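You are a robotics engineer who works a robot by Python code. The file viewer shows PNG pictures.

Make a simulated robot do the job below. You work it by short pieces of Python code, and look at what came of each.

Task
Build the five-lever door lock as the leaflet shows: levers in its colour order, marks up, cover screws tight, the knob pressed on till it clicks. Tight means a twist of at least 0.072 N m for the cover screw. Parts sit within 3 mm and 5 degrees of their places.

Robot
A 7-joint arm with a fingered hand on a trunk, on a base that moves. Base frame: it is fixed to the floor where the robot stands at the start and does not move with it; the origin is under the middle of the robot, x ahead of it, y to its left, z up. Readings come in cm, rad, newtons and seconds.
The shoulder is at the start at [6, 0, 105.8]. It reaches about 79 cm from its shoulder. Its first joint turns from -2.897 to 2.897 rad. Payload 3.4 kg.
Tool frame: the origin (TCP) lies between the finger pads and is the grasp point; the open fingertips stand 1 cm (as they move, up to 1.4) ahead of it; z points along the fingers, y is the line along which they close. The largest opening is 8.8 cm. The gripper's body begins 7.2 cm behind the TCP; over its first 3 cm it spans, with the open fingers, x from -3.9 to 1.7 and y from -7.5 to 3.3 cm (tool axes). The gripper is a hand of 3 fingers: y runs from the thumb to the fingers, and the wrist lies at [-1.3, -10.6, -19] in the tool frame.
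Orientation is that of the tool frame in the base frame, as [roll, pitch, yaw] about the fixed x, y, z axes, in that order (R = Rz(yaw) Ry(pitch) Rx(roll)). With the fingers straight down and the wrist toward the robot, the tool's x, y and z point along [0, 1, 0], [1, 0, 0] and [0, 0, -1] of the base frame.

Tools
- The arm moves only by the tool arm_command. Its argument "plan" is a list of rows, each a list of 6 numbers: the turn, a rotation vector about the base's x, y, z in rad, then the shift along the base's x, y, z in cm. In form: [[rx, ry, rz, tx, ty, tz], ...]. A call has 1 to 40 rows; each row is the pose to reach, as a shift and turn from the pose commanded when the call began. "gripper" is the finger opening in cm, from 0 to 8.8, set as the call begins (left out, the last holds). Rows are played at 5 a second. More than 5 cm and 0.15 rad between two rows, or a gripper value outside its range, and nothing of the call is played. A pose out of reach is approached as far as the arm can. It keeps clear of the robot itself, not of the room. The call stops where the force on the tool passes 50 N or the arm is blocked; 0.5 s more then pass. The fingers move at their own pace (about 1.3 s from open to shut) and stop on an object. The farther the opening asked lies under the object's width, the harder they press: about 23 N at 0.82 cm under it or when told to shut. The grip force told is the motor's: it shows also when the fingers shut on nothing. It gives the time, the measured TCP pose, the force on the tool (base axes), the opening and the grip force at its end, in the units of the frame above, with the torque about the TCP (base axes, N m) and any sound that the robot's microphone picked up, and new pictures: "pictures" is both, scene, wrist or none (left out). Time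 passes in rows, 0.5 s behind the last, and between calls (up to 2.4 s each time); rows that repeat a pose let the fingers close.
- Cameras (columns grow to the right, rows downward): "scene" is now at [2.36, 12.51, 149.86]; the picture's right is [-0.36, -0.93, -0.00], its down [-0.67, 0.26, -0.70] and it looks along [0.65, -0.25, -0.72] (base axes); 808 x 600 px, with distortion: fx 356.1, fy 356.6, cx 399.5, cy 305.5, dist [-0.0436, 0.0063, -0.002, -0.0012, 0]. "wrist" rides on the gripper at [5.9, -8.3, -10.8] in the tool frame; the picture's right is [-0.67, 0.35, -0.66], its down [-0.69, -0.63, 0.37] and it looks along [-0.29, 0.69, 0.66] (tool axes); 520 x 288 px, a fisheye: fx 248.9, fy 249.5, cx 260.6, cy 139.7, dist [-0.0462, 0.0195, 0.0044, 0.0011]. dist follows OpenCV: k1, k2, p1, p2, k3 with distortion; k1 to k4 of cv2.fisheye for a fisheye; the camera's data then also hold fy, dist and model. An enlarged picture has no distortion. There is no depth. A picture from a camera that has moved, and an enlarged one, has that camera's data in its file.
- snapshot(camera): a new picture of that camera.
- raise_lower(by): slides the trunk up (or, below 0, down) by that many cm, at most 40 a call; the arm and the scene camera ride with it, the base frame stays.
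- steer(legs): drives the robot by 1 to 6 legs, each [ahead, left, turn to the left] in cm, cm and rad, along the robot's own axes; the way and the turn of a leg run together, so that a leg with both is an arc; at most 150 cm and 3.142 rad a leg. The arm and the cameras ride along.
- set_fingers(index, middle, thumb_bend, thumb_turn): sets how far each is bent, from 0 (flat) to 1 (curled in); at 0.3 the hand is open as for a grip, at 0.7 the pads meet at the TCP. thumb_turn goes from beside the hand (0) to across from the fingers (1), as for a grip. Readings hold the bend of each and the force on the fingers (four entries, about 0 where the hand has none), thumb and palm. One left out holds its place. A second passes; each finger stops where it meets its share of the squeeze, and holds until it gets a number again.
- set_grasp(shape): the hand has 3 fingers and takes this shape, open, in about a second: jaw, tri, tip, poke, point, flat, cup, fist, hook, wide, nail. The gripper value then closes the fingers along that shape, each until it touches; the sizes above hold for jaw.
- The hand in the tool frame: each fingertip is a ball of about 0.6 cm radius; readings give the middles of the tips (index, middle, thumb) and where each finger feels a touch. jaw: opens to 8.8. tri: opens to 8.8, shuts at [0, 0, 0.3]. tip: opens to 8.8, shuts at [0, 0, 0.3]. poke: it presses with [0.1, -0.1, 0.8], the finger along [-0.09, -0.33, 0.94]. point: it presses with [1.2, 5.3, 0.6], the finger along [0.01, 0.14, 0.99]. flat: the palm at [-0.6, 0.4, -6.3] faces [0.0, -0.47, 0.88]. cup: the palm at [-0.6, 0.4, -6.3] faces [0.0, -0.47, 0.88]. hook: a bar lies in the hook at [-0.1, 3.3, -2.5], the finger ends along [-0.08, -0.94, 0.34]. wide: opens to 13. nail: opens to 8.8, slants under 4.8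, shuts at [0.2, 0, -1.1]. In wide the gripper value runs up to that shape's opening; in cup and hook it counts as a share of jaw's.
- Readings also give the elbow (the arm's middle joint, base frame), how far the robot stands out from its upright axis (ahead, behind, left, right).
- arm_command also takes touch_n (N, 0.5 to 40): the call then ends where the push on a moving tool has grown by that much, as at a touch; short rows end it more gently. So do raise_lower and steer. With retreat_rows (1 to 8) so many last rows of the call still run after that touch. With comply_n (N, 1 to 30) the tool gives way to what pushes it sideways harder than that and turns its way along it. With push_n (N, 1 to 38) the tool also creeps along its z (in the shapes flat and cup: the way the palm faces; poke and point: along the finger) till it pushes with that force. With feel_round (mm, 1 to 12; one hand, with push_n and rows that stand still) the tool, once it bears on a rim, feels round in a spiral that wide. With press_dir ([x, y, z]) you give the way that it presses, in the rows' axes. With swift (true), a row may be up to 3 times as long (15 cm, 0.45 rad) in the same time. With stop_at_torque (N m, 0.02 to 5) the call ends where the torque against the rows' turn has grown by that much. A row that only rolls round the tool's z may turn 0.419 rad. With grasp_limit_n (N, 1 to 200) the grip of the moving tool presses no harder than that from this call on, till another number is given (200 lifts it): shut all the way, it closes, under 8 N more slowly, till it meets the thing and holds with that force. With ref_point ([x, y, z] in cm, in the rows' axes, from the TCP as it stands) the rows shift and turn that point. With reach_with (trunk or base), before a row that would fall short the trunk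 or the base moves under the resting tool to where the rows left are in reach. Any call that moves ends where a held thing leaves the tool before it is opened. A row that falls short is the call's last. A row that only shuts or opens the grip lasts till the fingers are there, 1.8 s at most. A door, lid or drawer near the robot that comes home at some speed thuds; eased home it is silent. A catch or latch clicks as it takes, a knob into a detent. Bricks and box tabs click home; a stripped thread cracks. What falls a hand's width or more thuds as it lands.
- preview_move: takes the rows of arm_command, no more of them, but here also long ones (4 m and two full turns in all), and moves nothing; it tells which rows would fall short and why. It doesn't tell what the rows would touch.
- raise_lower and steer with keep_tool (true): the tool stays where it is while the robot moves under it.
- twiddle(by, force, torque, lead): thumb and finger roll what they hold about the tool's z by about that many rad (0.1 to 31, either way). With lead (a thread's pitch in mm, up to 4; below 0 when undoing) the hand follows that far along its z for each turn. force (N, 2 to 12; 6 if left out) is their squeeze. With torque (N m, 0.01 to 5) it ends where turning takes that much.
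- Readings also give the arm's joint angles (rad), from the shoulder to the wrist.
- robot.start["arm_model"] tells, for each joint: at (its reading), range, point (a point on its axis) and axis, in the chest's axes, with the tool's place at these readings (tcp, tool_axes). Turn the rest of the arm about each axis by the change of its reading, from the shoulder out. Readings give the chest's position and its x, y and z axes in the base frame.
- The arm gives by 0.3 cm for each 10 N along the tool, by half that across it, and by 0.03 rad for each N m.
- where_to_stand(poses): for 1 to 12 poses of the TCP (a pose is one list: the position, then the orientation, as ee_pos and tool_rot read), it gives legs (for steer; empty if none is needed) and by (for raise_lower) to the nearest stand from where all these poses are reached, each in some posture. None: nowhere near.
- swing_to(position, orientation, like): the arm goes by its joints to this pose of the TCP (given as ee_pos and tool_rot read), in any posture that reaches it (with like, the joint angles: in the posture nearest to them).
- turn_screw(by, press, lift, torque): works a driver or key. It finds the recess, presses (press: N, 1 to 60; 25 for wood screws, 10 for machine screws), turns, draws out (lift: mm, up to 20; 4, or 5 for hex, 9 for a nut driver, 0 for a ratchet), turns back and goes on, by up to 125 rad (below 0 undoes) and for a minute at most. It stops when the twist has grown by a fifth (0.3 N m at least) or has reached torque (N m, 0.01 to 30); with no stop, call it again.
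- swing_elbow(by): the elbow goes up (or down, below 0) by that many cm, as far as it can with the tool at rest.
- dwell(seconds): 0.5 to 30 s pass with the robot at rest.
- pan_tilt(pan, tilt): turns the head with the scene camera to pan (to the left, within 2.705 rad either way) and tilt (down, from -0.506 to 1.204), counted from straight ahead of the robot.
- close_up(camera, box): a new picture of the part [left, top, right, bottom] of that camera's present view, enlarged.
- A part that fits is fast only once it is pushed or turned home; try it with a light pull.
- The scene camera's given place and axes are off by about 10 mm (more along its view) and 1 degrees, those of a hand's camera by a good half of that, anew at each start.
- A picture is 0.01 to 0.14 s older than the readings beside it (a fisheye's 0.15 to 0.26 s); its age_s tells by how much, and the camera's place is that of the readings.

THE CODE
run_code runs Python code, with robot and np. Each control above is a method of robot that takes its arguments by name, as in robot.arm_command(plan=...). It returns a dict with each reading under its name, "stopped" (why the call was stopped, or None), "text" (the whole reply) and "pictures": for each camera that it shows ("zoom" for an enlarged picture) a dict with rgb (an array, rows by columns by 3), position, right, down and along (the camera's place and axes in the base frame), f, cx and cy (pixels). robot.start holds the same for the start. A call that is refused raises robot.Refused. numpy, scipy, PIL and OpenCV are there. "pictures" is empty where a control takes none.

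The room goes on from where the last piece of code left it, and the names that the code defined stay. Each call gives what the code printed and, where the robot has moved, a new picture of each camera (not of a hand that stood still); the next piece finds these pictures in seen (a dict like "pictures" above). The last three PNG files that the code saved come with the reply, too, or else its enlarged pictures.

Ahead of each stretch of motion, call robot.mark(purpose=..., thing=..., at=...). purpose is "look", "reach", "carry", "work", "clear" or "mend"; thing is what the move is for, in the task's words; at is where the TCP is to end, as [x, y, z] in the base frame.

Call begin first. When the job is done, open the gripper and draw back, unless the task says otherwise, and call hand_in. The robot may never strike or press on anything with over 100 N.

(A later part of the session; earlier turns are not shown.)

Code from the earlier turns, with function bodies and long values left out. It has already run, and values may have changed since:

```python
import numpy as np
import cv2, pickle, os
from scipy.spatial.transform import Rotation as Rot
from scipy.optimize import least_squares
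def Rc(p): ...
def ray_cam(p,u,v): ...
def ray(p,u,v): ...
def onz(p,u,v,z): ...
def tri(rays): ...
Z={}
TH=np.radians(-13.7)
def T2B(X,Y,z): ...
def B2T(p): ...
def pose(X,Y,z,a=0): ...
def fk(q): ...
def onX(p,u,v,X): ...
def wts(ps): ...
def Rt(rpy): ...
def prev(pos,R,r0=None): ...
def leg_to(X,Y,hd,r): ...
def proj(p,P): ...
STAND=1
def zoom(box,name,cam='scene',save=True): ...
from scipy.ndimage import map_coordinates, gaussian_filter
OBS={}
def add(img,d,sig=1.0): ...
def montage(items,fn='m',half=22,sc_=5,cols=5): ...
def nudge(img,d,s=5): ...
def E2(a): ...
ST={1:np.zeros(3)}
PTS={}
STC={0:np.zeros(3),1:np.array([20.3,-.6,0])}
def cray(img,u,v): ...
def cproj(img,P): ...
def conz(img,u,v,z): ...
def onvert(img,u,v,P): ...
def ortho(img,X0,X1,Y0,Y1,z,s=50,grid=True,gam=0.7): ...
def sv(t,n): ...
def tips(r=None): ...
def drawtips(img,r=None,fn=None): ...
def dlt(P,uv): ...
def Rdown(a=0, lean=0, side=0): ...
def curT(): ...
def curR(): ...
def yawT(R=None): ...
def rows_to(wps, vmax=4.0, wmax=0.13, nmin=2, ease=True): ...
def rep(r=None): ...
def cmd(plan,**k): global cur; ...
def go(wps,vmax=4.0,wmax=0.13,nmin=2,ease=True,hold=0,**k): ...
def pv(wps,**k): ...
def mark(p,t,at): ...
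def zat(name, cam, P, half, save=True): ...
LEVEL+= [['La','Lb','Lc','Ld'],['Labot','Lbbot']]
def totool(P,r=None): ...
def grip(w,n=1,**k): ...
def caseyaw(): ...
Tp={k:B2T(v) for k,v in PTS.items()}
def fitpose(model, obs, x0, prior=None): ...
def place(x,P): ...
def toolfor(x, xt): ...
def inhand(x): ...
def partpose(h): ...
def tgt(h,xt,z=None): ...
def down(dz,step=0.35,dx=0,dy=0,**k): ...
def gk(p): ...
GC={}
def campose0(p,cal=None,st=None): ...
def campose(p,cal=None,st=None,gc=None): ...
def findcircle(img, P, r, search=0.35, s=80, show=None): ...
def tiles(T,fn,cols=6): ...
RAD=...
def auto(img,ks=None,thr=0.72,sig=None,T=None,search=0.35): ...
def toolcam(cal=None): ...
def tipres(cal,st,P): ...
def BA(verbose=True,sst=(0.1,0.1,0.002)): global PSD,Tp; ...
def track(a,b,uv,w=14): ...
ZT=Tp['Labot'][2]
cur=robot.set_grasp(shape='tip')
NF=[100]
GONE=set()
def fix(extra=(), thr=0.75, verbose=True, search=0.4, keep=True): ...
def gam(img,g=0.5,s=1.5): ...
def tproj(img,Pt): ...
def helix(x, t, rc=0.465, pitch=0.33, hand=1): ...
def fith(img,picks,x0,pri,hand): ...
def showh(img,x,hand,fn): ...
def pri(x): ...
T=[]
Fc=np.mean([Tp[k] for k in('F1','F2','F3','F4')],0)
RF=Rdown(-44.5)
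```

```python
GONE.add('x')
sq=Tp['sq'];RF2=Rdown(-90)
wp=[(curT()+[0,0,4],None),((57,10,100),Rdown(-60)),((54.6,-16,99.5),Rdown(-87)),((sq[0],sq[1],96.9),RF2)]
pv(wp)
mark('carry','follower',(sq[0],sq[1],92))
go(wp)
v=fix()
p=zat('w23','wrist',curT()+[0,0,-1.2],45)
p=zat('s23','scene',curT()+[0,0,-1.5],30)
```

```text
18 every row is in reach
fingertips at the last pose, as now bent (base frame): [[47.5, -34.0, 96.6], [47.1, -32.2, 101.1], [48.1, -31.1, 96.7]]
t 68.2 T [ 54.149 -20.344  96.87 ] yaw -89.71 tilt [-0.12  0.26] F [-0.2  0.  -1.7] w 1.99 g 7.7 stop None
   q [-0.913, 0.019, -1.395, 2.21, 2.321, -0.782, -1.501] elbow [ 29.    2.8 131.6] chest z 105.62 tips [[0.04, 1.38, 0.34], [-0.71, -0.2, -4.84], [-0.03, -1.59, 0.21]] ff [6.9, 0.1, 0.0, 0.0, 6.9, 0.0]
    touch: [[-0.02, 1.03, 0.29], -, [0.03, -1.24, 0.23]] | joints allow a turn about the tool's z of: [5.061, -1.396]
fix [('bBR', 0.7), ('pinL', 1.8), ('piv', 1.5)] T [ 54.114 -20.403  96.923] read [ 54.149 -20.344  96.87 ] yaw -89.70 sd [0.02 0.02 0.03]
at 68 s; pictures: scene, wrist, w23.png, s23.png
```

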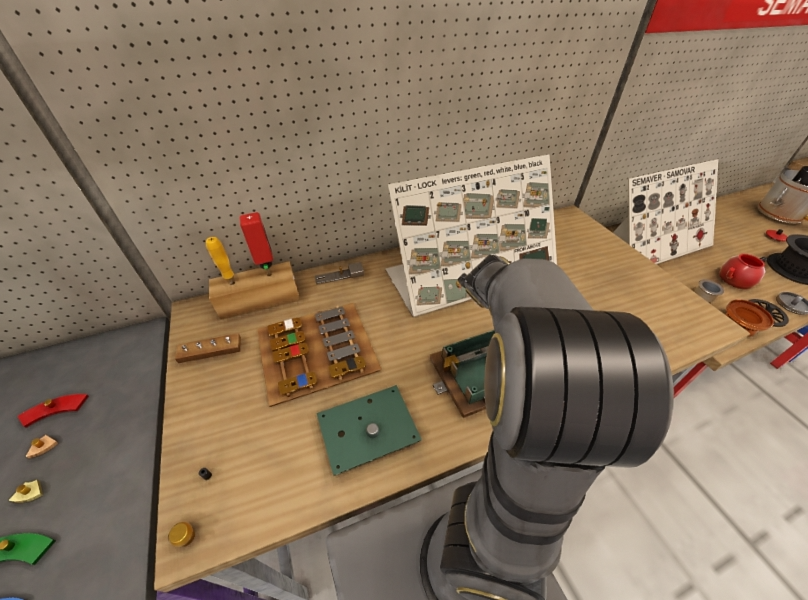

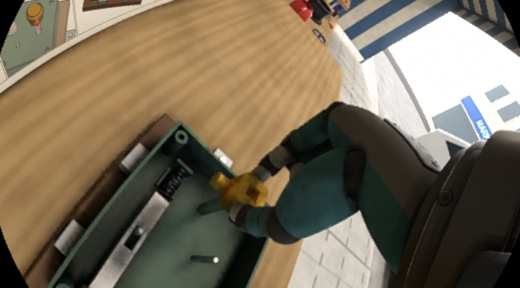

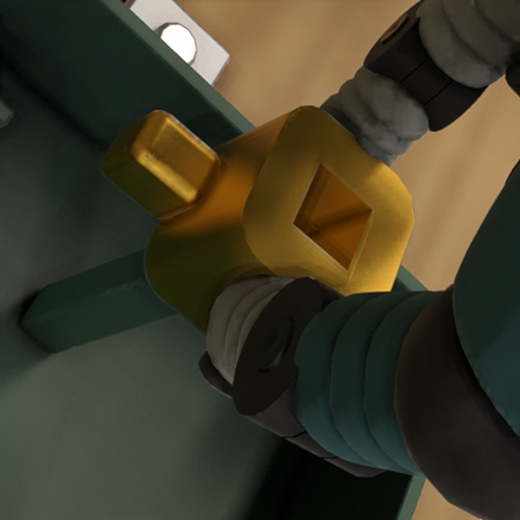

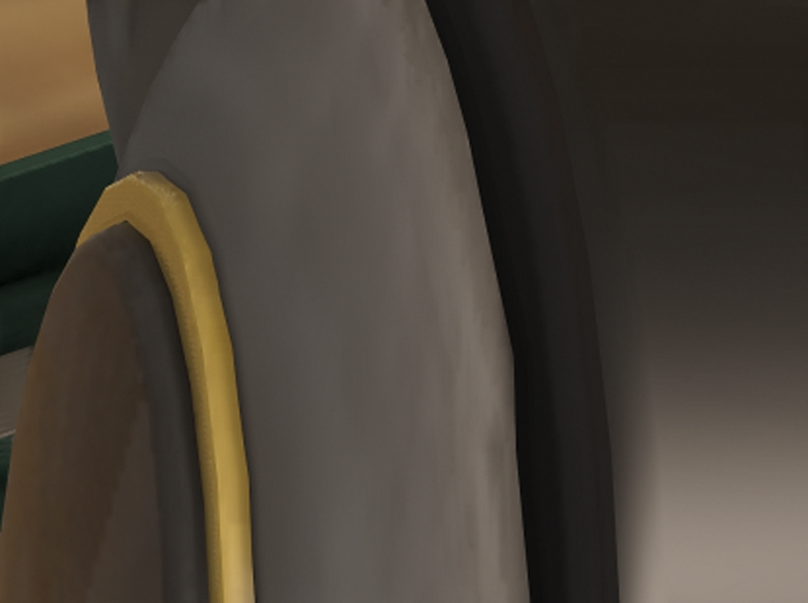

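```python
def samebox(name,ref):
    b=BOX[ref];return zoom(b,name,Z[ref]['cam'],False)
def remap_to(src,dst):
    a,b=Z[src],Z[dst];s=b['f']/a['f'];M=np.array([[s,0,b['cx']-s*a['cx']],[0,s,b['cy']-s*a['cy']]])
    return cv2.warpAffine(a['rgb'],M,b['rgb'].shape[1::-1],flags=cv2.INTER_CUBIC)
def edges(t): return cv2.Canny(cv2.GaussianBlur(t,(0,0),1.2),20,50)
t=remap_to('w23','w22').copy();t[edges(Z['w22']['rgb'])>0]=(0,255,255);sv(cv2.resize(t,None,fx=1.5,fy=1.5),'m1')
add('w12b',dict(sq=(404,466)),3);BA(False);v=fix(keep=False);sq=Tp['sq'];print(sq,PSD['sq'])
sv(np.hstack([ortho(i,53,55,-21.5,-19.5,sq[2],s=130) for i in('s21c','w12b','w1_case')]),'o1')
F22=[B2T(conz('w22',*uv,Fc[2])) for uv in((283,171),(335,227),(308,297),(254,238))];print(F22,np.mean(F22,0))
```

```text
BA rms 0.59 bad [('w1_rack', 'S2r', [-3.1, -0.4])]
fix [('bBR', 0.2), ('pinL', 0.4), ('piv', 0.5)] T [ 54.141 -20.378  96.935] read [ 54.149 -20.344  96.87 ] yaw -89.72 sd [0.02 0.02 0.03]
[ 54.007 -20.499  94.612] [0.043 0.054 0.063]
[array([55.252, 29.497, 89.988]), array([54.534, 28.872, 89.988]), array([53.796, 29.52 , 89.988]), array([54.529, 30.129, 89.988])] [54.528 29.504 89.988]
at 68 s; pictures: m1.png, o1.png
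```

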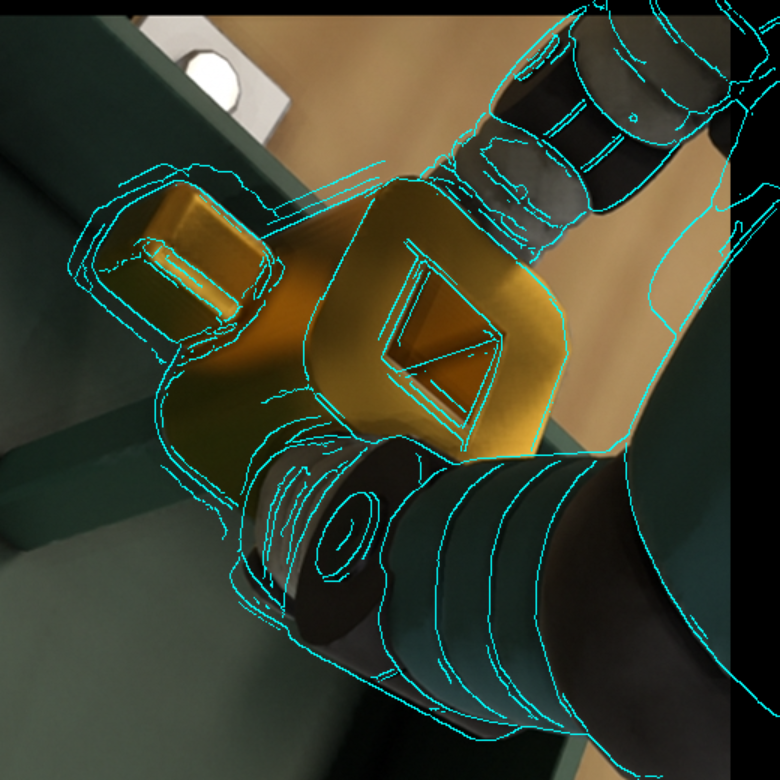

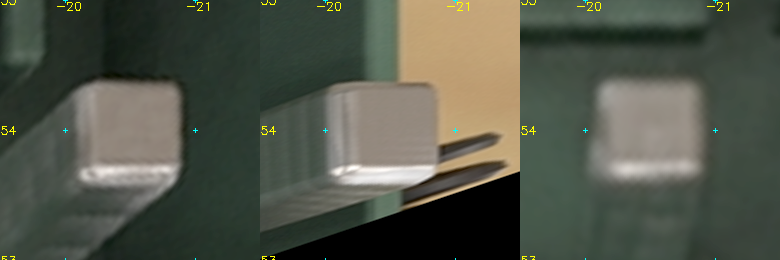

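```python
def toolpose(img):
    tc,Rtc=toolcam();o,R=campose(Z[img] if isinstance(img,str) else img);RT=R@Rtc.T;return o-RT@tc,RT
def inhand_img(img,x):
    e,R=toolpose(img);return (T2B(*x[:3])-e)@R,R.T@E2(TH)@Rot.from_euler('xyz',x[3:],degrees=True).as_matrix()
F22=np.array(F22);d1=F22[0]-F22[2];d2=F22[3]-F22[1];a=(np.degrees(np.arctan2(d1[1],d1[0]))+np.degrees(np.arctan2(d2[1],d2[0]))-90)/2+45;print(a)
hF=inhand_img('w22',[*F22.mean(0)[:2],ZT,0,0,(a+45.5)/2]);print(hF[0],partpose(hF))
xt=np.array([54.0,-20.49,0,0,0,caseyaw()[0]])
go([tgt(hF,xt,94.85)],vmax=.3,wmax=.02)
v=fix();x=partpose(hF);print(x)
```

```text
44.6370606047936
[ 0.057 -0.066  1.827] [ 54.195 -20.307  95.108   0.252   0.023  -0.166]
t 69.1 T [ 53.925 -20.522  96.57 ] yaw -89.71 tilt [-0.23  0.26] F [-0.3 -0.2  0. ] w 1.99 g 7.7 stop None
   q [-0.904, 0.033, -1.398, 2.217, 2.332, -0.761, -1.511] elbow [ 29.3   3.2 131.8] chest z 105.62 tips [[0.04, 1.38, 0.34], [-0.71, -0.2, -4.84], [-0.03, -1.59, 0.21]] ff [6.9, 0.0, 0.0, 0.0, 6.9, 0.0]
    touch: [[-0.01, 1.01, 0.39], -, [0.07, -1.24, 0.16]] | joints allow a turn about the tool's z of: [5.061, -1.396]
fix [('bBR', 1.0), ('piv', 1.1)] T [ 53.972 -20.417  96.654] read [ 53.925 -20.522  96.57 ] yaw -89.71 sd [0.03 0.02 0.03]
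[ 54.023 -20.344  94.827   0.318   0.117  -0.156]
at 69 s; pictures: scene, wrist, 364_zoom.png, 365_zoom.png, 366_zoom.png
```

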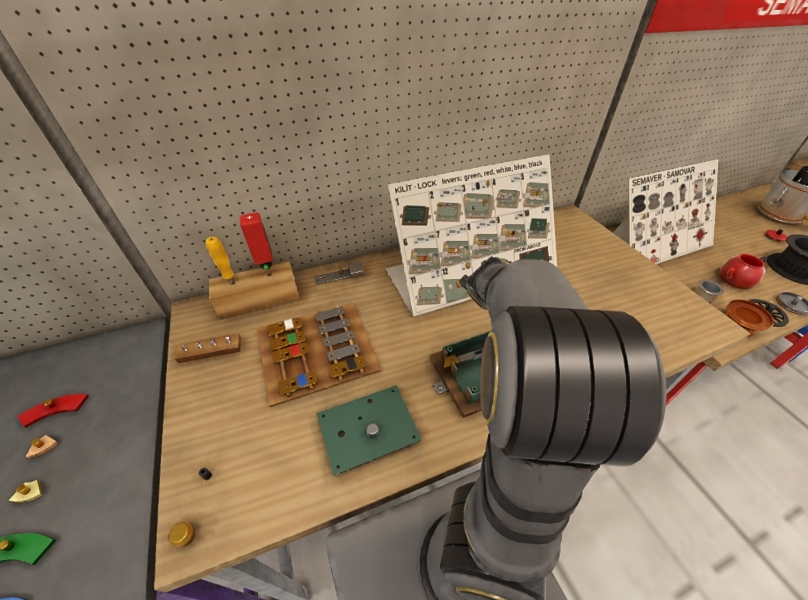

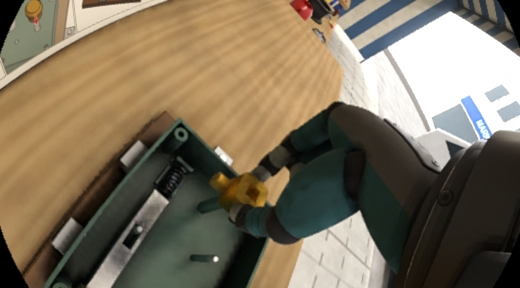

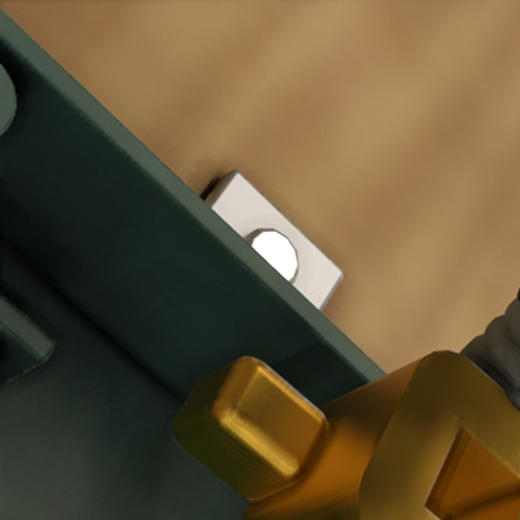

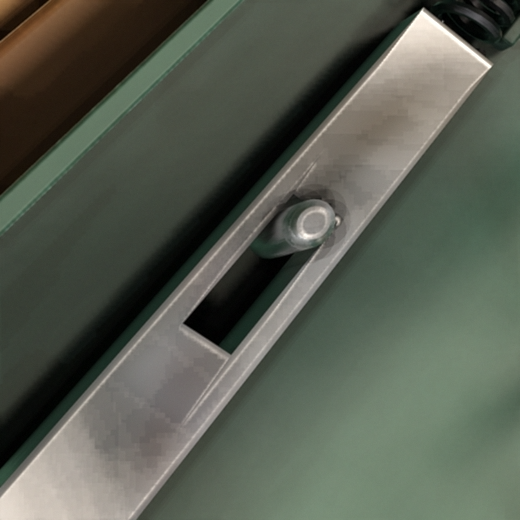

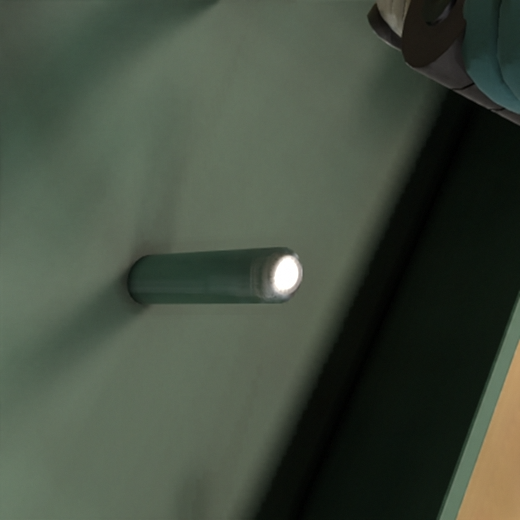

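```python
import time
def tilesnap(cam='wrist',boxes=None):
    NF[0]+=1;n=NF[0];out=[]
    if boxes is None: boxes=[[x,y,x+100,y+100] for x in(10,95,180,265) for y in(0,94,188)]
    for j,b in enumerate(boxes):
        nm='t%d_%d'%(n,j);zoom(b,nm,cam,False);out.append(nm)
    return out
def logimg(nm):
    p=Z[nm]
    if 'L' not in p: p['L']=gaussian_filter(np.log(p['rgb'].astype(np.float32)+14),(1.0,1.0,0))
    return p['L']
def seg(a,b,step=.4,end=.15):
    a=np.array(a,float);b=np.array(b,float);L=np.linalg.norm(b-a);t=(b-a)/L;n=max(1,int((L-2*end)/step)+1)
    s=np.linspace(end,L-end,n) if n>1 else [L/2];return [(a+x*t,t,min(.12,L/4)) for x in s]
def circ(c,r,n=16,a0=0,a1=360):
    return [(np.array(c,float)+r*np.array([np.cos(a),np.sin(a),0]),np.array([-np.sin(a),np.cos(a),0]),r*.12) for a in np.radians(np.linspace(a0,a1,n,endpoint=(a1-a0)<360))]
def poly(P,close=True,**k):
    P=list(P);return sum([seg(P[i],P[(i+1)%len(P)],**k) for i in range(len(P) if close else len(P)-1)],[])
def hand_mask(nm,P,o):
    # is the point hidden by the fingers or palm? capsules in the tool frame
    if Z[nm]['cam']!='wrist': return np.zeros(len(P),bool)
    e,R=toolpose(nm);tp=np.array(Z[nm].get('tips',cur['fingertips']));th=tp[2];ix=tp[0];mi=tp[1]
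    caps=[(th,th+[0,-.9,-1.5],.85),(th+[0,-.9,-1.5],[-.2,(th[1]-4)/2-.3,-3.7],.9),([-.2,(th[1]-4)/2-.3,-3.7],[.5,-2.4,-7.5],1.55),(ix,ix+[0,.7,-1.3],.7),(ix+[0,.7,-1.3],[.7,(ix[1]+4.3)/2,-3],.8),([.7,(ix[1]+4.3)/2,-3],[.9,2.7,-6.2],.9),(mi,[-.9,mi[1]+1.2,mi[2]-1],.75),([-.9,mi[1]+1.2,mi[2]-1],[-.9,3.5,-3],.8),([0,2.5,-7],[0,-5,-11],2.2)]
    Q=(P-e)@R;c=(o-e)@R;D=np.linalg.norm(Q-c,axis=1);d=(Q-c)/D[:,None];m=np.zeros(len(P),bool)
    for a,b,r in caps:
        for s in np.linspace(0,1,7):
            x=np.array(a)*(1-s)+np.array(b)*s-c;t=d@x;m|=(np.linalg.norm(x-t[:,None]*d,axis=1)<r)&(t<D+.2)
    return m
def findedges(names,P,Tn,Ln,w,minG=0.035,mask=True):
    # returns for each model point: tile, pixel of the edge, strength
    best=np.full(len(P),-1.);bi=np.full(len(P),-1);UV={}
    for j,nm in enumerate(names):
        o,R=campose(Z[nm]);q=(P-o)@R;uv=cproj(nm,P);H_,W_=Z[nm]['rgb'].shape[:2];UV[j]=uv
        m=np.minimum(np.minimum(uv[:,0],W_-uv[:,0]),np.minimum(uv[:,1],H_-uv[:,1]));m[q[:,2]<1]=-1
        m=np.minimum(m,25)*Z[nm]['f'];b=m>best;best[b]=m[b];bi[b&(m>8*Z[nm]['f'])]=j
    out=[]
    for j,nm in enumerate(names):
        I=np.where(bi==j)[0]
        if not len(I): continue
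        o,R=campose(Z[nm]);L=logimg(nm);hid=hand_mask(nm,P[I],o) if mask else np.zeros(len(I),bool)
        for i,h in zip(I,hid):
            if h: continue
            d=P[i]-o;d/=np.linalg.norm(d);n=np.cross(d,Tn[i]);s=np.linalg.norm(n)
            if s<.3: continue
            n/=s;ns=np.arange(-w-.03,w+.03,.008);ts=np.linspace(-Ln[i],Ln[i],5)
            G=(P[i]+ns[:,None,None]*n+ts[None,:,None]*Tn[i]).reshape(-1,3);uv=cproj(nm,G)
            pr=np.stack([map_coordinates(L[...,c],[uv[:,1],uv[:,0]],order=1,mode='nearest') for c in range(3)],1).reshape(len(ns),5,3).mean(1)
            g=np.linalg.norm(pr[4:]-pr[:-4],axis=1);x=ns[2:-2];pk=np.where((g[1:-1]>=g[:-2])&(g[1:-1]>g[2:])&(g[1:-1]>minG))[0]+1
            if not len(pk): continue
            k=pk[np.argmax(np.sqrt(g[pk])*np.exp(-.5*(x[pk]/(.7*w))**2))];xx=x[k]+.004*(g[k-1]-g[k+1])/(g[k-1]-2*g[k]+g[k+1]-1e-9)
            u=cproj(nm,P[i]+xx*n)[0];out.append((i,nm,u[0],u[1],g[k],xx))
    return out
def arr(M): return np.array([m[0] for m in M]),np.array([m[1] for m in M]),np.array([m[2] for m in M])
def mosaic(names,box=(0,0,380,288),s=2.2,g=.65):
    v=dict(Z[names[0]]);w=seen['wrist'] if v['cam']=='wrist' else seen['scene']
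    for k in('f','fy','cx','cy','dist','model'): v[k]=w[k]
    xs=box[0]+np.arange(int((box[2]-box[0])*s))/s;ys=box[1]+np.arange(int((box[3]-box[1])*s))/s;XX,YY=np.meshgrid(xs,ys)
    K=np.array([[v['f'],0,v['cx']],[0,v['fy'],v['cy']],[0,0,1.]]);pt=np.stack([XX,YY],-1).reshape(-1,1,2)
    q=(cv2.fisheye.undistortPoints(pt,K,np.array(v['dist'],float)[:4]) if v['cam']=='wrist' else cv2.undistortPoints(pt,K,np.array(v['dist'],float))).reshape(*XX.shape,2)
    out=np.zeros((*XX.shape,3),np.uint8)
    for nm in sorted(names,key=lambda n:Z[n]['f']):
        p=Z[nm];u=(q[...,0]*p['f']+p['cx']).astype(np.float32);vv=(q[...,1]*p['f']+p['cy']).astype(np.float32);H_,W_=p['rgb'].shape[:2]
        m=(u>0)&(u<W_-1)&(vv>0)&(vv<H_-1);out[m]=cv2.remap(p['rgb'],u,vv,cv2.INTER_LINEAR)[m]
    out=np.ascontiguousarray((255*(out/255.)**g).astype(np.uint8))
    return out,(lambda P:(cproj(v,P)-box[:2])*s)
def dots(t,f,P,col,r=1):
    for u in f(P):
        if np.all(np.abs(u)<3000): cv2.circle(t,(int(u[0]*16),int(u[1]*16)),int(r*16),col,-1,cv2.LINE_AA,4)
print(Tp['cornerBR'],Tp['bBR'],Tp['bFL'])
CC=np.mean([Tp[k] for k in('bBL','bBR','bFL','bFR')],0);print(CC)
t0=time.time();TL=tilesnap();print(time.time()-t0)
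def casemodel():
    global CC,CY
    CC=np.mean([Tp[k] for k in('bBL','bBR','bFL','bFR')],0);CY=np.mean(caseyaw());M={}
    M['backO']=seg((5.9,7.7,0),(5.9,-7.8,0));M['backI']=seg((5.6,7.5,0),(5.6,-7.6,0));M['frontO']=seg((-5.9,7.7,0),(-5.9,-7.8,0));M['frontI']=seg((-5.6,7.5,0),(-5.6,-7.6,0))
    M['rightO']=seg((5.7,-8,0),(-5.7,-8,0));M['rightI']=seg((5.4,-7.7,0),(-5.4,-7.7,0))
    for k,(a,b) in dict(bBL=(5,6.9),bBR=(5,-6.9),bFL=(-5,6.9),bFR=(-5,-6.9)).items(): M[k]=circ((a,b,0),.25,12)
    E=E2(np.radians(CY));return {k:[(T2B(*(CC+E@p)),T2B(*(E@t)),l) for p,t,l in m] for k,m in M.items()}
CM=casemodel()
for names in (['s21c'],['s1_case'],['w1_case'],['w5a','w5b'],['w12a','w12b','w12c'],TL):
    print(names[0],end=' ')
    for k,m in CM.items():
        E_=findedges(names,*arr(m),0.12,mask=False)
        if len(E_)>4 and k[0]!='b' or k[:4]=='back' and len(E_)>4:
            ax=1 if 'right' in k else 0;d=[(B2T(conz(nm,u,v_,CC[2]))-B2T(m[i][0]))[ax] for i,nm,u,v_,g,x in E_];print(k,'%.3f(%.2f)'%(np.median(d),np.std(d)),end=' ')
    print()
t,f=mosaic(TL);dots(t,f,np.vstack([arr(m)[0] for m in CM.values()]),(255,0,0));sv(t,'m1')
```

```text
[ 60.342 -23.747  92.768] [ 59.406 -22.63   92.818] [49.413 -8.839 92.817]
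[ 54.409 -15.735  92.816]
11.151803493499756
s21c backO 0.069(0.00) backI 0.087(0.03) frontO -0.097(0.01) frontI -0.123(0.06) rightO 0.037(0.01) rightI 0.006(0.01) 
s1_case backO 0.065(0.00) backI 0.080(0.03) frontO -0.100(0.01) frontI -0.126(0.06) rightO 0.034(0.00) rightI 0.000(0.01) 
w1_case backO 0.067(0.01) backI 0.071(0.04) frontO -0.074(0.00) frontI -0.099(0.08) rightO 0.027(0.01) rightI 0.013(0.01) 
w5a backO 0.062(0.03) backI 0.062(0.06) frontO -0.057(0.00) frontI -0.094(0.04) rightO 0.048(0.01) rightI 0.039(0.03) 
w12a backO 0.054(0.01) backI 0.057(0.04) rightO 0.049(0.01) rightI 0.048(0.02) 
t113_0 backO 0.092(0.02) backI 0.090(0.06) frontO -0.063(0.02) frontI -0.093(0.07) rightO 0.052(0.05) rightI 0.006(0.05)
at 69 s; pictures: m1.png
```

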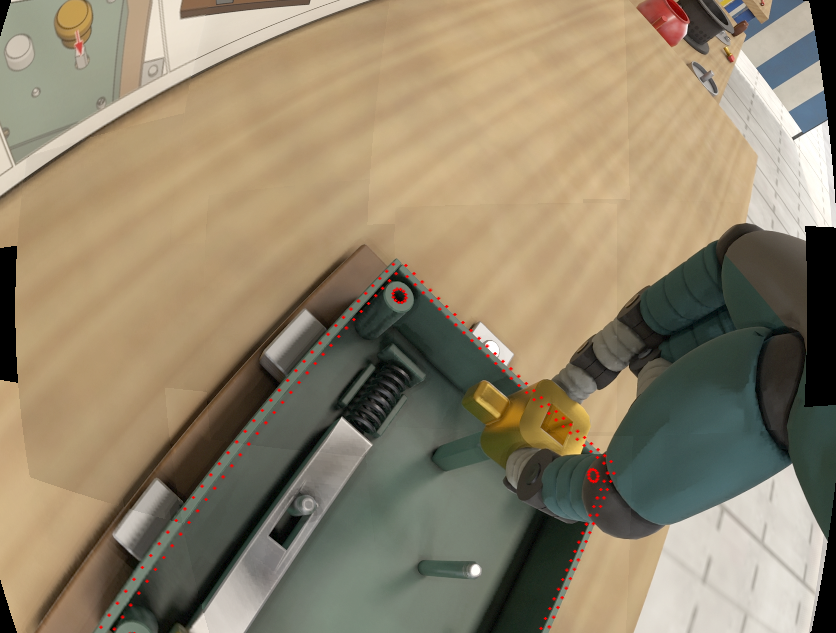

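```python
def casemodel():
    global CC,CY
    CC=np.mean([Tp[k] for k in('bBL','bBR','bFL','bFR')],0);CY=np.mean(caseyaw());M={};h=-.015
    M['backO']=seg((5.985,7.7,h),(5.985,-7.8,h));M['backI']=seg((5.7,7.5,h),(5.7,-7.6,h),step=.8);M['frontO']=seg((-5.985,7.7,h),(-5.985,-7.8,h));M['frontI']=seg((-5.7,7.5,h),(-5.7,-7.6,h),step=.8)
    M['rightO']=seg((5.7,-7.975,h),(-5.7,-7.975,h));M['rightI']=seg((5.4,-7.7,h),(-5.4,-7.7,h),step=.8)
    for k,(a,b) in dict(bBL=(5,6.9),bBR=(5,-6.9),bFL=(-5,6.9),bFR=(-5,-6.9)).items(): M[k]=circ((a,b,0),.255,16)
    E=E2(np.radians(CY));return {k:[(T2B(*(CC+E@p)),T2B(*(E@t)),l) for p,t,l in m] for k,m in M.items()}
def tiles_for(Pb,cam='wrist',h=48,maxn=9):
    # enlarged tiles that cover the base-frame points Pb
    v=robot.snapshot(camera=cam)['pictures'][cam];v['cam']=cam;v['stand']=STAND;o,R=campose(v);W_,H_=(520,288) if cam=='wrist' else (808,600)
    q=(Pb-o)@R;Pb=Pb[q[:,2]>.25*np.linalg.norm(q,axis=1)];Z['_v']=v;Pb=Pb[~hand_mask('_v',Pb,o)];u=cproj(v,Pb);u=u[(u[:,0]>3)&(u[:,0]<W_-3)&(u[:,1]>3)&(u[:,1]<H_-3)];B=[]
    while len(u)>3 and len(B)<maxn:
        C=np.array([[x,y] for x in np.arange(h,W_-h+1,8) for y in np.arange(h,H_-h+1,8)]);ins=(np.abs(u[None]-C[:,None])<h-1).all(2);sc_=ins.sum(1)-1e-3*np.array([np.abs(u[m]-c).max() if m.any() else 0 for m,c in zip(ins,C)]);j=sc_.argmax()
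        B.append([C[j][0]-h,C[j][1]-h,C[j][0]+h,C[j][1]+h]);u=u[~ins[j]]
    return tilesnap(cam,B) if B else []
def fix2(names=None,model=None,extra=None,show='m1',verbose=True,points=()):
    M=sum((model or casemodel()).values(),[]);P,Tn,Ln=arr(M)
    if names is None: names=tiles_for(P if extra is None else np.vstack([P,extra]))
    v=Z[names[0]]
    if 'raw' not in cur: cur['raw']=(list(cur['ee_pos']),list(cur['tool_rot']))
    ee=np.array(cur['raw'][0]);Re=Rt(cur['raw'][1]);o0,R0=campose0(v);tc,Rtc=toolcam();s=ST.get(STAND,np.zeros(3));E=E2(s[2]);c0=STC[STAND]
    o1=c0+E@(ee+Re@tc-c0)+[s[0],s[1],0];R1=E@Re@Rtc
    g=GC.get(gk(v),np.r_[0,0,0,(o1-o0)*.4]);GC[gk(v)]=g
    for w in(.25,.12,.06):
        E_=findedges(names,P,Tn,Ln,w);I=np.array([e[0] for e in E_]);D=np.array([ray_cam(Z[e[1]],e[2],e[3]) for e in E_])
        def res(g):
            o=o0+g[3:];R=Rot.from_rotvec(g[:3]).as_matrix()@R0;n=np.cross(D@R.T,Tn[I]);n/=np.linalg.norm(n,axis=1)[:,None]
            return np.r_[((P[I]-o)*n).sum(1)/.03,g[:3]/.0015,g[3:]/.08,(o-o1)/.1,Rot.from_matrix(R@R1.T).as_rotvec()/.002]
        r=least_squares(res,g,loss='cauchy',f_scale=1.2 if w<.2 else 2);g=r.x;GC[gk(v)]=g
    o=o0+g[3:];R=Rot.from_rotvec(g[:3]).as_matrix()@R0;RT=R@Rtc.T;cur['ee_pos']=list(o-RT@tc);cur['tool_rot']=list(Rot.from_matrix(RT).as_euler('xyz'))
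    e=r.fun[:len(I)]*.03;ok=np.abs(e)<.04
    if verbose: print('fix2 n',len(I),'inl',ok.sum(),'rms %.3f'%e[ok].std(),'T',curT(),'read',B2T(ee),'yaw %.2f'%yawT(),'g',(g[:3]*57.3).round(2),g[3:].round(2))
    if show:
        t,f=mosaic(names);dots(t,f,P[I[ok]],(0,255,0));dots(t,f,P[I[~ok]],(255,0,0));sv(t,show)
    return names
fix2(TL);print(partpose(hF))
```

```text
fix2 n 153 inl 152 rms 0.012 T [ 53.964 -20.416  96.661] read [ 53.925 -20.522  96.57 ] yaw -89.70 g [-0.04 -0.06 -0.04] [0.08 0.04 0.05]
[ 54.017 -20.344  94.834   0.283   0.07   -0.14 ]
at 69 s; pictures: m1.png
```

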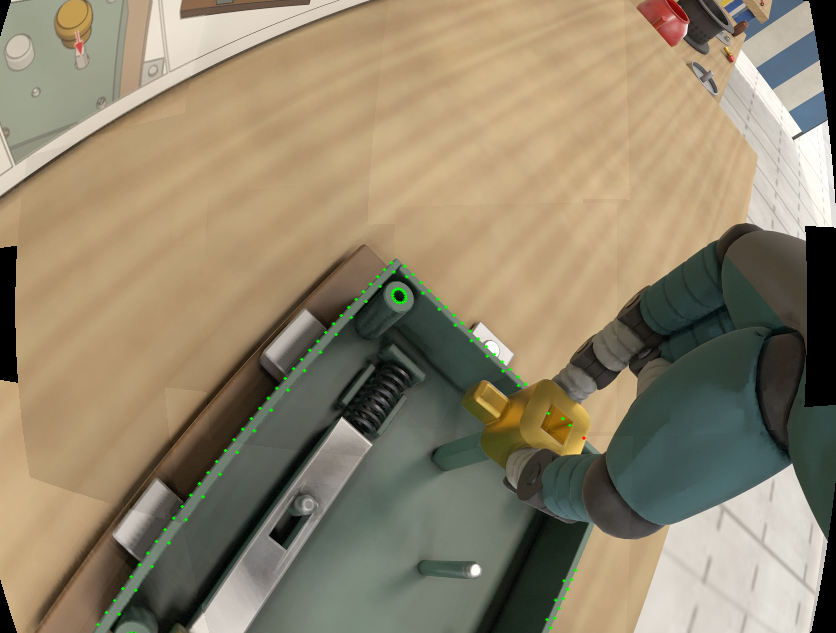

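```python
d=T2B(-0.02,-0.15,0)
rows=[[0,0,0,float(d[0]),float(d[1]),-0.03],[0,0,0,float(d[0]),float(d[1]),-0.1]]+[[0,0,0,float(d[0]),float(d[1]),-z] for z in (.3,.5,.75,1.05,1.45,1.9,2.4,2.9,3.4,3.8,4.2,4.5,4.8,5.05)]
cmd(rows,touch_n=3.5)
TL=fix2();print(partpose(hF))
```

```text
t 73.1 T [ 53.877 -20.75   91.75 ] yaw -89.71 tilt [-0.23  0.15] F [ 0.1  2.7 -0.8] w 1.96 g 8.4 stop stopped in row 16: the force on the tool changed by as much as was asked; the commanded pose now lies on the row's line, as far along as the tool got
   q [-0.599, 0.286, -1.147, 2.265, 2.508, -0.517, -1.552] elbow [ 35.    6.2 130.2] chest z 105.62 tips [[0.0, 1.34, 0.29], [-0.71, -0.2, -4.84], [0.0, -1.68, 0.14]] ff [12.0, 0.0, 0.1, 0.0, 7.7, 0.0]
    touch: [[0.01, 0.93, 0.36], -, [-0.03, -1.32, 0.26]] | joints allow a turn about the tool's z of: [5.061, -0.524] | stopped in row 16: the force on the tool changed by as much as was asked; the commanded pose now lies on the row's line, as far along as the tool got
fix2 n 117 inl 117 rms 0.012 T [ 53.867 -20.608  91.761] read [ 53.877 -20.75   91.75 ] yaw -89.66 g [ 0.03 -0.01  0.01] [-0.07  0.11  0.02]
Traceback (most recent call last):
  File "code74", line 68, in dots
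    for u in f(P):
             ~^^^
  File "code74", line 66, in <lambda>
    return out,(lambda P:(cproj(v,P)-box[:2])*s)
                          ~~~~~^^^^^
  File "code19", line 27, in cproj
    q=dict(p);q['position']=o;q['right'],q['down'],q['along']=R.T; return proj(q,P)
                                                                          ~~~~^^^^^
  File "code14", line 9, in proj
    return uv.reshape(-1,2)
           ^^^^^^^^^^
AttributeError: 'NoneType' object has no attribute 'reshape'
at 73 s; pictures: scene, wrist, 383_zoom.png, 384_zoom.png, 385_zoom.png
```

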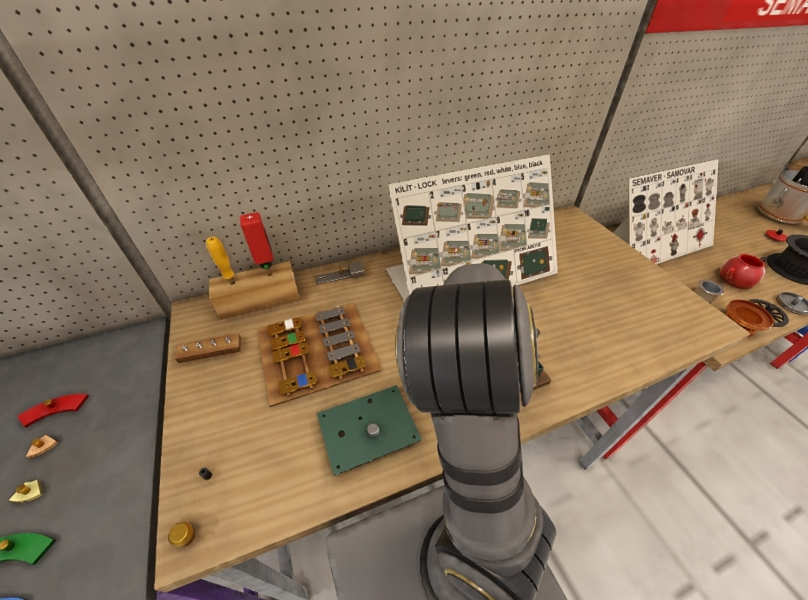

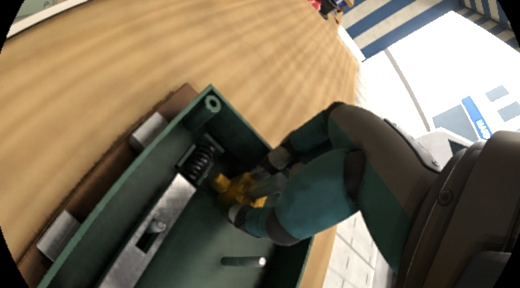

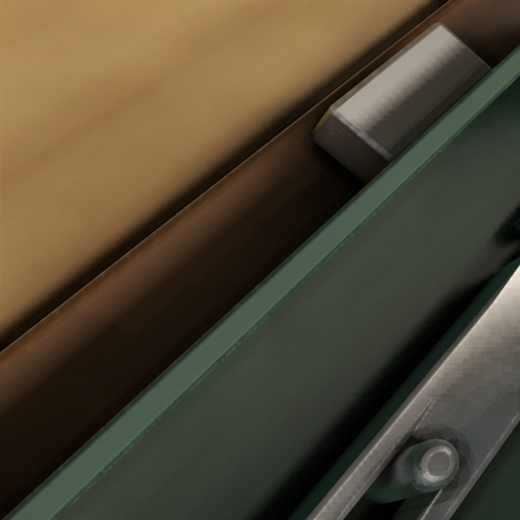

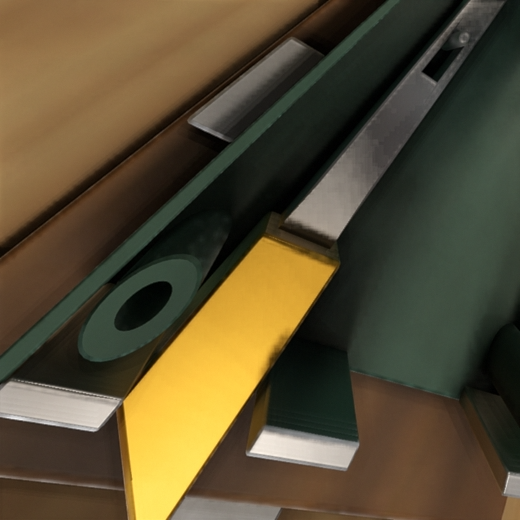

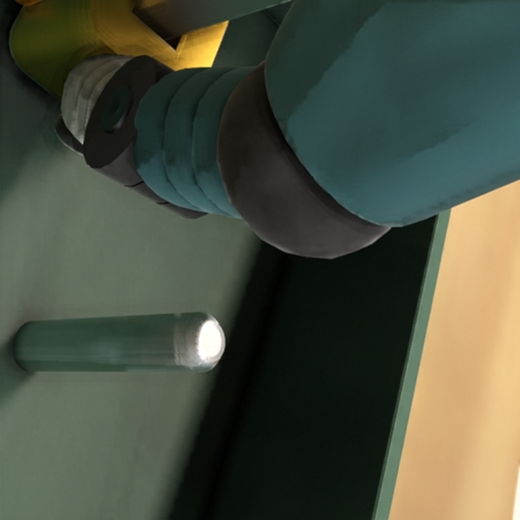

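```python
def dots(t,f,P,col,r=1):
    if len(P)==0: return
    for u in f(P):
        if np.all(np.abs(u)<3000): cv2.circle(t,(int(u[0]*16),int(u[1]*16)),int(r*16),col,-1,cv2.LINE_AA,4)
bu=Tp['bush'];RB=Rdown(-50);T0=curT()
rows=lambda wps,**k:[[float(x) for x in np.r_[Rot.from_matrix(R@curR().T).as_rotvec(),T2B(*p)-cur['ee_pos']]] for p,R in wps]
wp=[(T0+[0,.3,0.3],None),(T0+[0,.3,5.5],None),((56,-8,100),Rdown(-82)),((57,22,99),Rdown(-58)),((bu[0],bu[1]-.8,95),RB),((bu[0],bu[1],92.5),RB)]
pv(wp)
print(robot.preview_move(plan=rows([(T0+[0,0,6],curR()),((57,22,99),Rdown(-58)),((bu[0],bu[1],89.7),RB),((bu[0],bu[1],97),RB),((55,5,99),Rdown(-70)),((49.75,-13.7,96),Rdown(-90)),((49.75,-13.7,91.5),Rdown(-90))]))['text'])
mark('clear','follower',T0+[0,.3,5.5])
cmd([[0,0,0,*map(float,T2B(0.03,.15,0.0))],[0,0,0,*map(float,T2B(0.05,.3,0.1))]],gripper=2.9)
```

```text
22 every row is in reach
fingertips at the last pose, as now bent (base frame): [[61.7, 24.3, 92.2], [60.4, 25.3, 97.4], [60.4, 27.0, 92.3]]
every row is in reach
fingertips at the last pose, as now bent (base frame): [[44.8, -26.5, 91.2], [44.4, -24.9, 96.4], [45.5, -23.6, 91.3]]
t 74.2 T [ 53.925 -20.399  91.87 ] yaw -89.71 tilt [-0.12  0.15] F [-0.5  2.5 -0.8] w 2.59 g 0.1 stop None
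   q [-0.614, 0.279, -1.154, 2.269, 2.501, -0.525, -1.539] elbow [ 34.6   6.5 130.3] chest z 105.62 tips [[-0.06, 1.6, 0.35], [-0.71, -0.2, -4.84], [0.02, -2.01, 0.2]] ff [8.1, 0.0, 0.0, 0.1, 0.0, 0.0]
    touch: [[0.1, 3.1, -1.02], -, -] | joints allow a turn about the tool's z of: [5.061, -0.698]
at 74 s; pictures: scene, wrist
```

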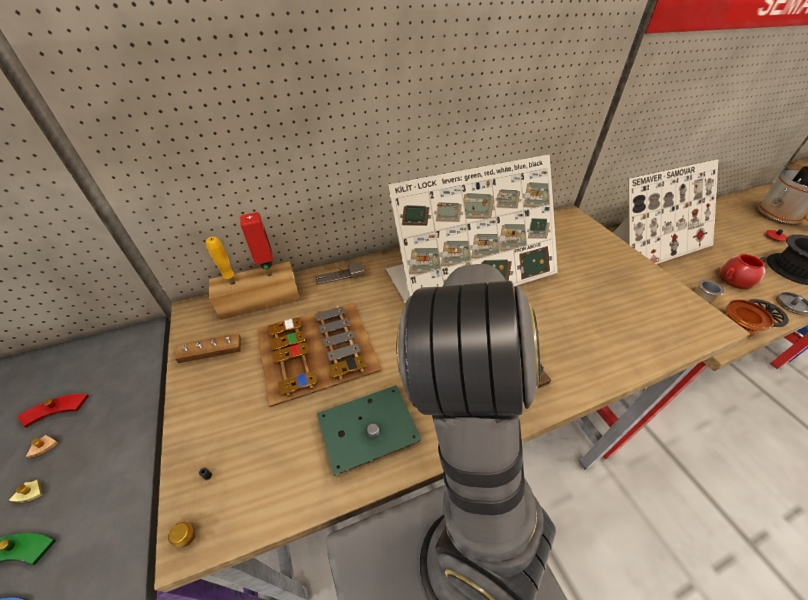

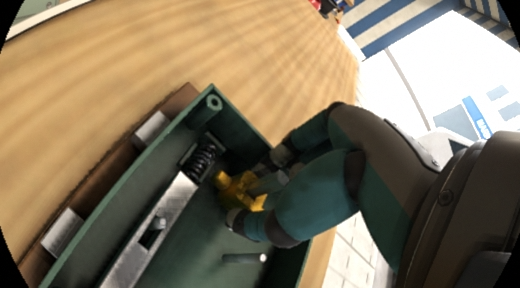

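```python
T0=curT()
go([(T0+[0,.1,1.5],None),(T0+[0,.15,5.5],None)],vmax=2)
mark('reach','bush',(bu[0],bu[1],89.7))
go([((56,-8,100),Rdown(-82)),((57,22,99),Rdown(-58)),((bu[0],bu[1]-.8,95),RB),((bu[0],bu[1],92.3),RB)])
v=fix()
p=zoom([430,318,560,415],'s24c')
p=zat('w24','wrist',bu+[0,0,-.8],40)
```

```text
t 75.7 T [ 53.829 -20.216  97.4  ] yaw -89.71 tilt [-0.12  0.26] F [-0.2 -0.  -0.5] w 2.86 g 0.2 stop None
   q [-0.789, -0.056, -1.244, 2.215, 2.251, -0.838, -1.463] elbow [ 28.    1.6 131.9] chest z 105.62 tips [[0.02, 1.95, 0.42], [-0.73, -0.3, -4.12], [-0.02, -2.13, 0.22]] ff [0.0, 0.0, 0.1, 0.1, 0.0, 0.0]
    joints allow a turn about the tool's z of: [5.061, -1.396]
t 80.6 T [53.696 39.275 92.19 ] yaw -50.12 tilt [ 0.34 -0.14] F [-0.1 -0.   0.2] w 2.88 g 0.1 stop None
   q [-1.25, 0.651, -0.152, 1.473, 2.628, -1.34, -0.953] elbow [ 32.5  21.7 124.4] chest z 105.65 tips [[0.02, 1.95, 0.42], [-0.64, -0.27, -4.03], [-0.02, -2.13, 0.22]] ff [0.0, 0.0, 0.0, 0.0, 0.0, 0.0]
    joints allow a turn about the tool's z of: [4.189, -1.571]
fix [('Gp', 0.7), ('Rp', 0.6), ('Bp', 1.7), ('bush', 1.0)] T [53.386 39.319 92.188] read [53.696 39.275 92.19 ] yaw -50.18 sd [0.03 0.02 0.04]
at 81 s; pictures: scene, wrist, s24c.png, w24.png
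```

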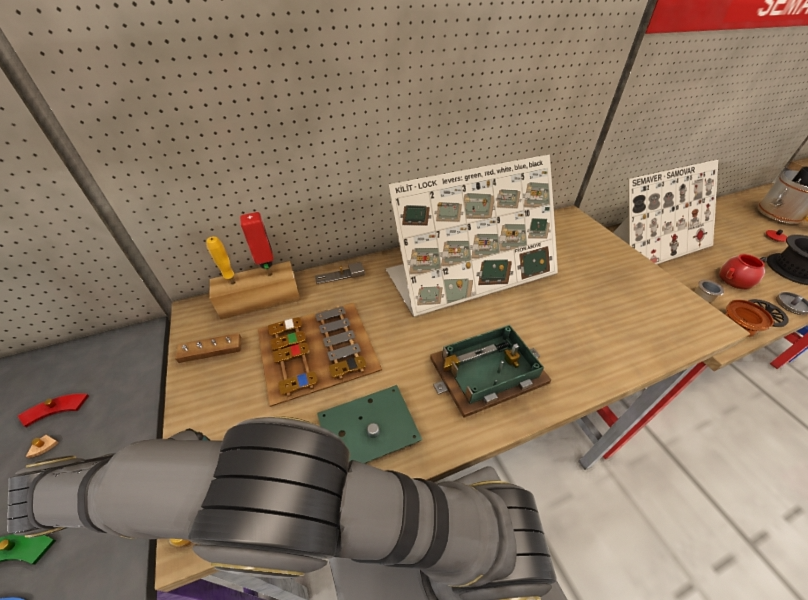

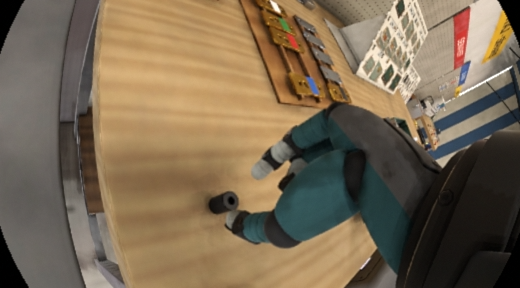

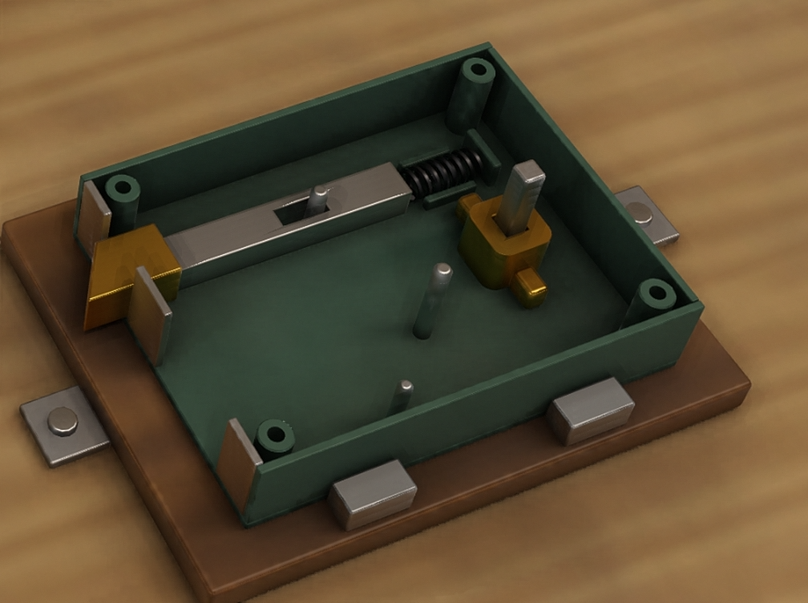

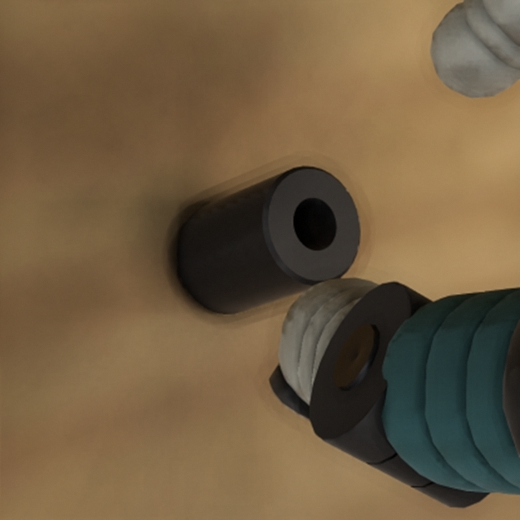

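```python
BA(False);v=fix(keep=False);bu=Tp['bush'];print(bu)
ty=B2T(RB[:,1])
go([(np.array([bu[0],bu[1],89.7])+0.06*ty,RB)],vmax=1.0)
grip(0.0,grasp_limit_n=5)
GONE.add('bush')
v=fix()
p=zoom([200,155,280,235],'w25','wrist')
```

```text
BA rms 0.59 bad [('w1_rack', 'S2r', [-3.1, -0.4])]
fix [('Gp', 0.6), ('Rp', 0.6), ('Bp', 0.3), ('bush', 0.4)] T [53.408 39.318 92.2  ] read [53.696 39.275 92.19 ] yaw -50.18 sd [0.02 0.02 0.04]
[53.389 39.371 89.982]
t 82.0 T [53.393 39.293 89.78 ] yaw -50.12 tilt [0.02 0.06] F [ 0.2  1.  -0.3] w 2.88 g 0.0 stop None
   q [-1.237, 0.693, -0.141, 1.485, 2.628, -1.293, -0.927] elbow [ 32.5  22.1 123.6] chest z 105.65 tips [[0.02, 1.95, 0.42], [-0.64, -0.27, -4.03], [-0.02, -2.13, 0.22]] ff [0.0, 0.1, 0.1, 0.0, 0.1, 0.1]
    joints allow a turn about the tool's z of: [4.189, -1.571]
t 83.5 T [53.41  39.308 89.78 ] yaw -50.12 tilt [0.07 0.1 ] F [-0.2  0.1  0.4] w 0.85 g 4.9 stop None
   q [-1.237, 0.695, -0.141, 1.485, 2.628, -1.293, -0.927] elbow [ 32.7  22.3 123.7] chest z 105.65 tips [[0.05, 0.87, 0.31], [-0.64, -0.29, -4.35], [-0.01, -1.29, 0.19]] ff [5.3, 0.1, 0.0, 0.1, 5.3, 0.0]
    mean force: [0.08, -0.18, 0.25] | touch: [[0.07, 0.45, 0.31], -, [-0.11, -0.95, 0.29]] | joints allow a turn about the tool's z of: [4.189, -1.571]
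fix [('Rp', 0.5), ('Bp', 0.5)] T [53.413 39.309 89.847] read [53.41  39.308 89.78 ] yaw -50.19 sd [0.04 0.05 0.04]
at 83 s; pictures: scene, wrist, w25.png
```

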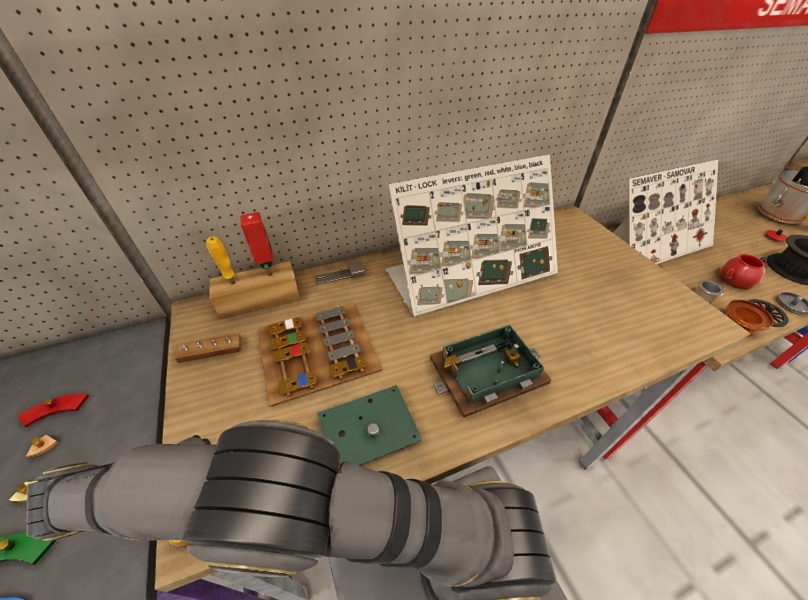

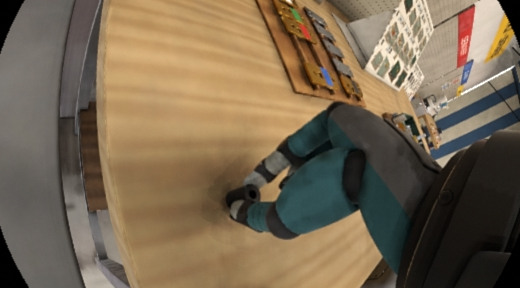

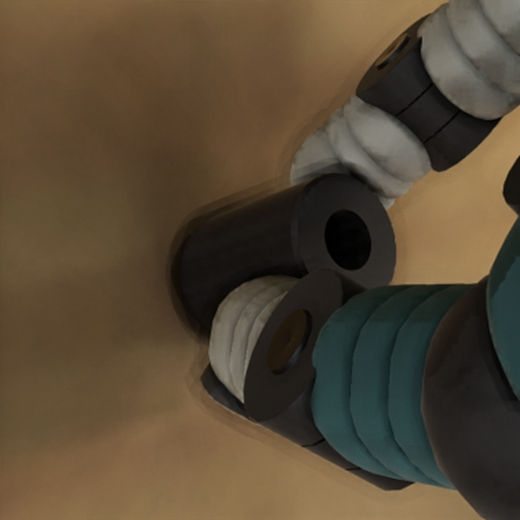

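```python
sm=Tp['small'];print(sm)
RB2=Rdown(-88)
mark('carry','bush',(sm[0],sm[1],91.7))
go([(curT()+[0,0,3.5],None),((56.5,15,99),Rdown(-64)),((51.5,-10,98.5),Rdown(-85)),((sm[0]+.1,sm[1]-0.15,94.7),RB2)])
TL=fix2(extra=np.array([PTS['small']]))
p=zoom([200,155,280,235],'w26','wrist')
```

```text
[ 49.736 -13.725  92.189]
t 88.6 T [ 49.988 -13.958  94.58 ] yaw -87.76 tilt [-0.29  0.19] F [-0.   0.1 -0.7] w 0.59 g 4.8 stop None
   q [-0.518, -0.278, -0.791, 2.498, 2.065, -0.958, -1.178] elbow [ 23.   -0.4 131.5] chest z 105.71 tips [[0.06, 0.79, 0.51], [-0.71, -0.26, -4.81], [-0.02, -1.33, 0.3]] ff [5.0, 0.0, 0.0, 0.1, 5.1, 0.0]
    touch: [[0.16, 0.48, 0.42], -, [-0.02, -0.82, 0.29]] | joints allow a turn about the tool's z of: [4.363, -0.175]
fix2 n 175 inl 175 rms 0.009 T [ 49.82  -13.895  94.702] read [ 49.988 -13.958  94.58 ] yaw -87.74 g [-0.14  0.   -0.  ] [-0.19 -0.04 -0.02]
at 89 s; pictures: scene, wrist, m1.png, w26.png
```

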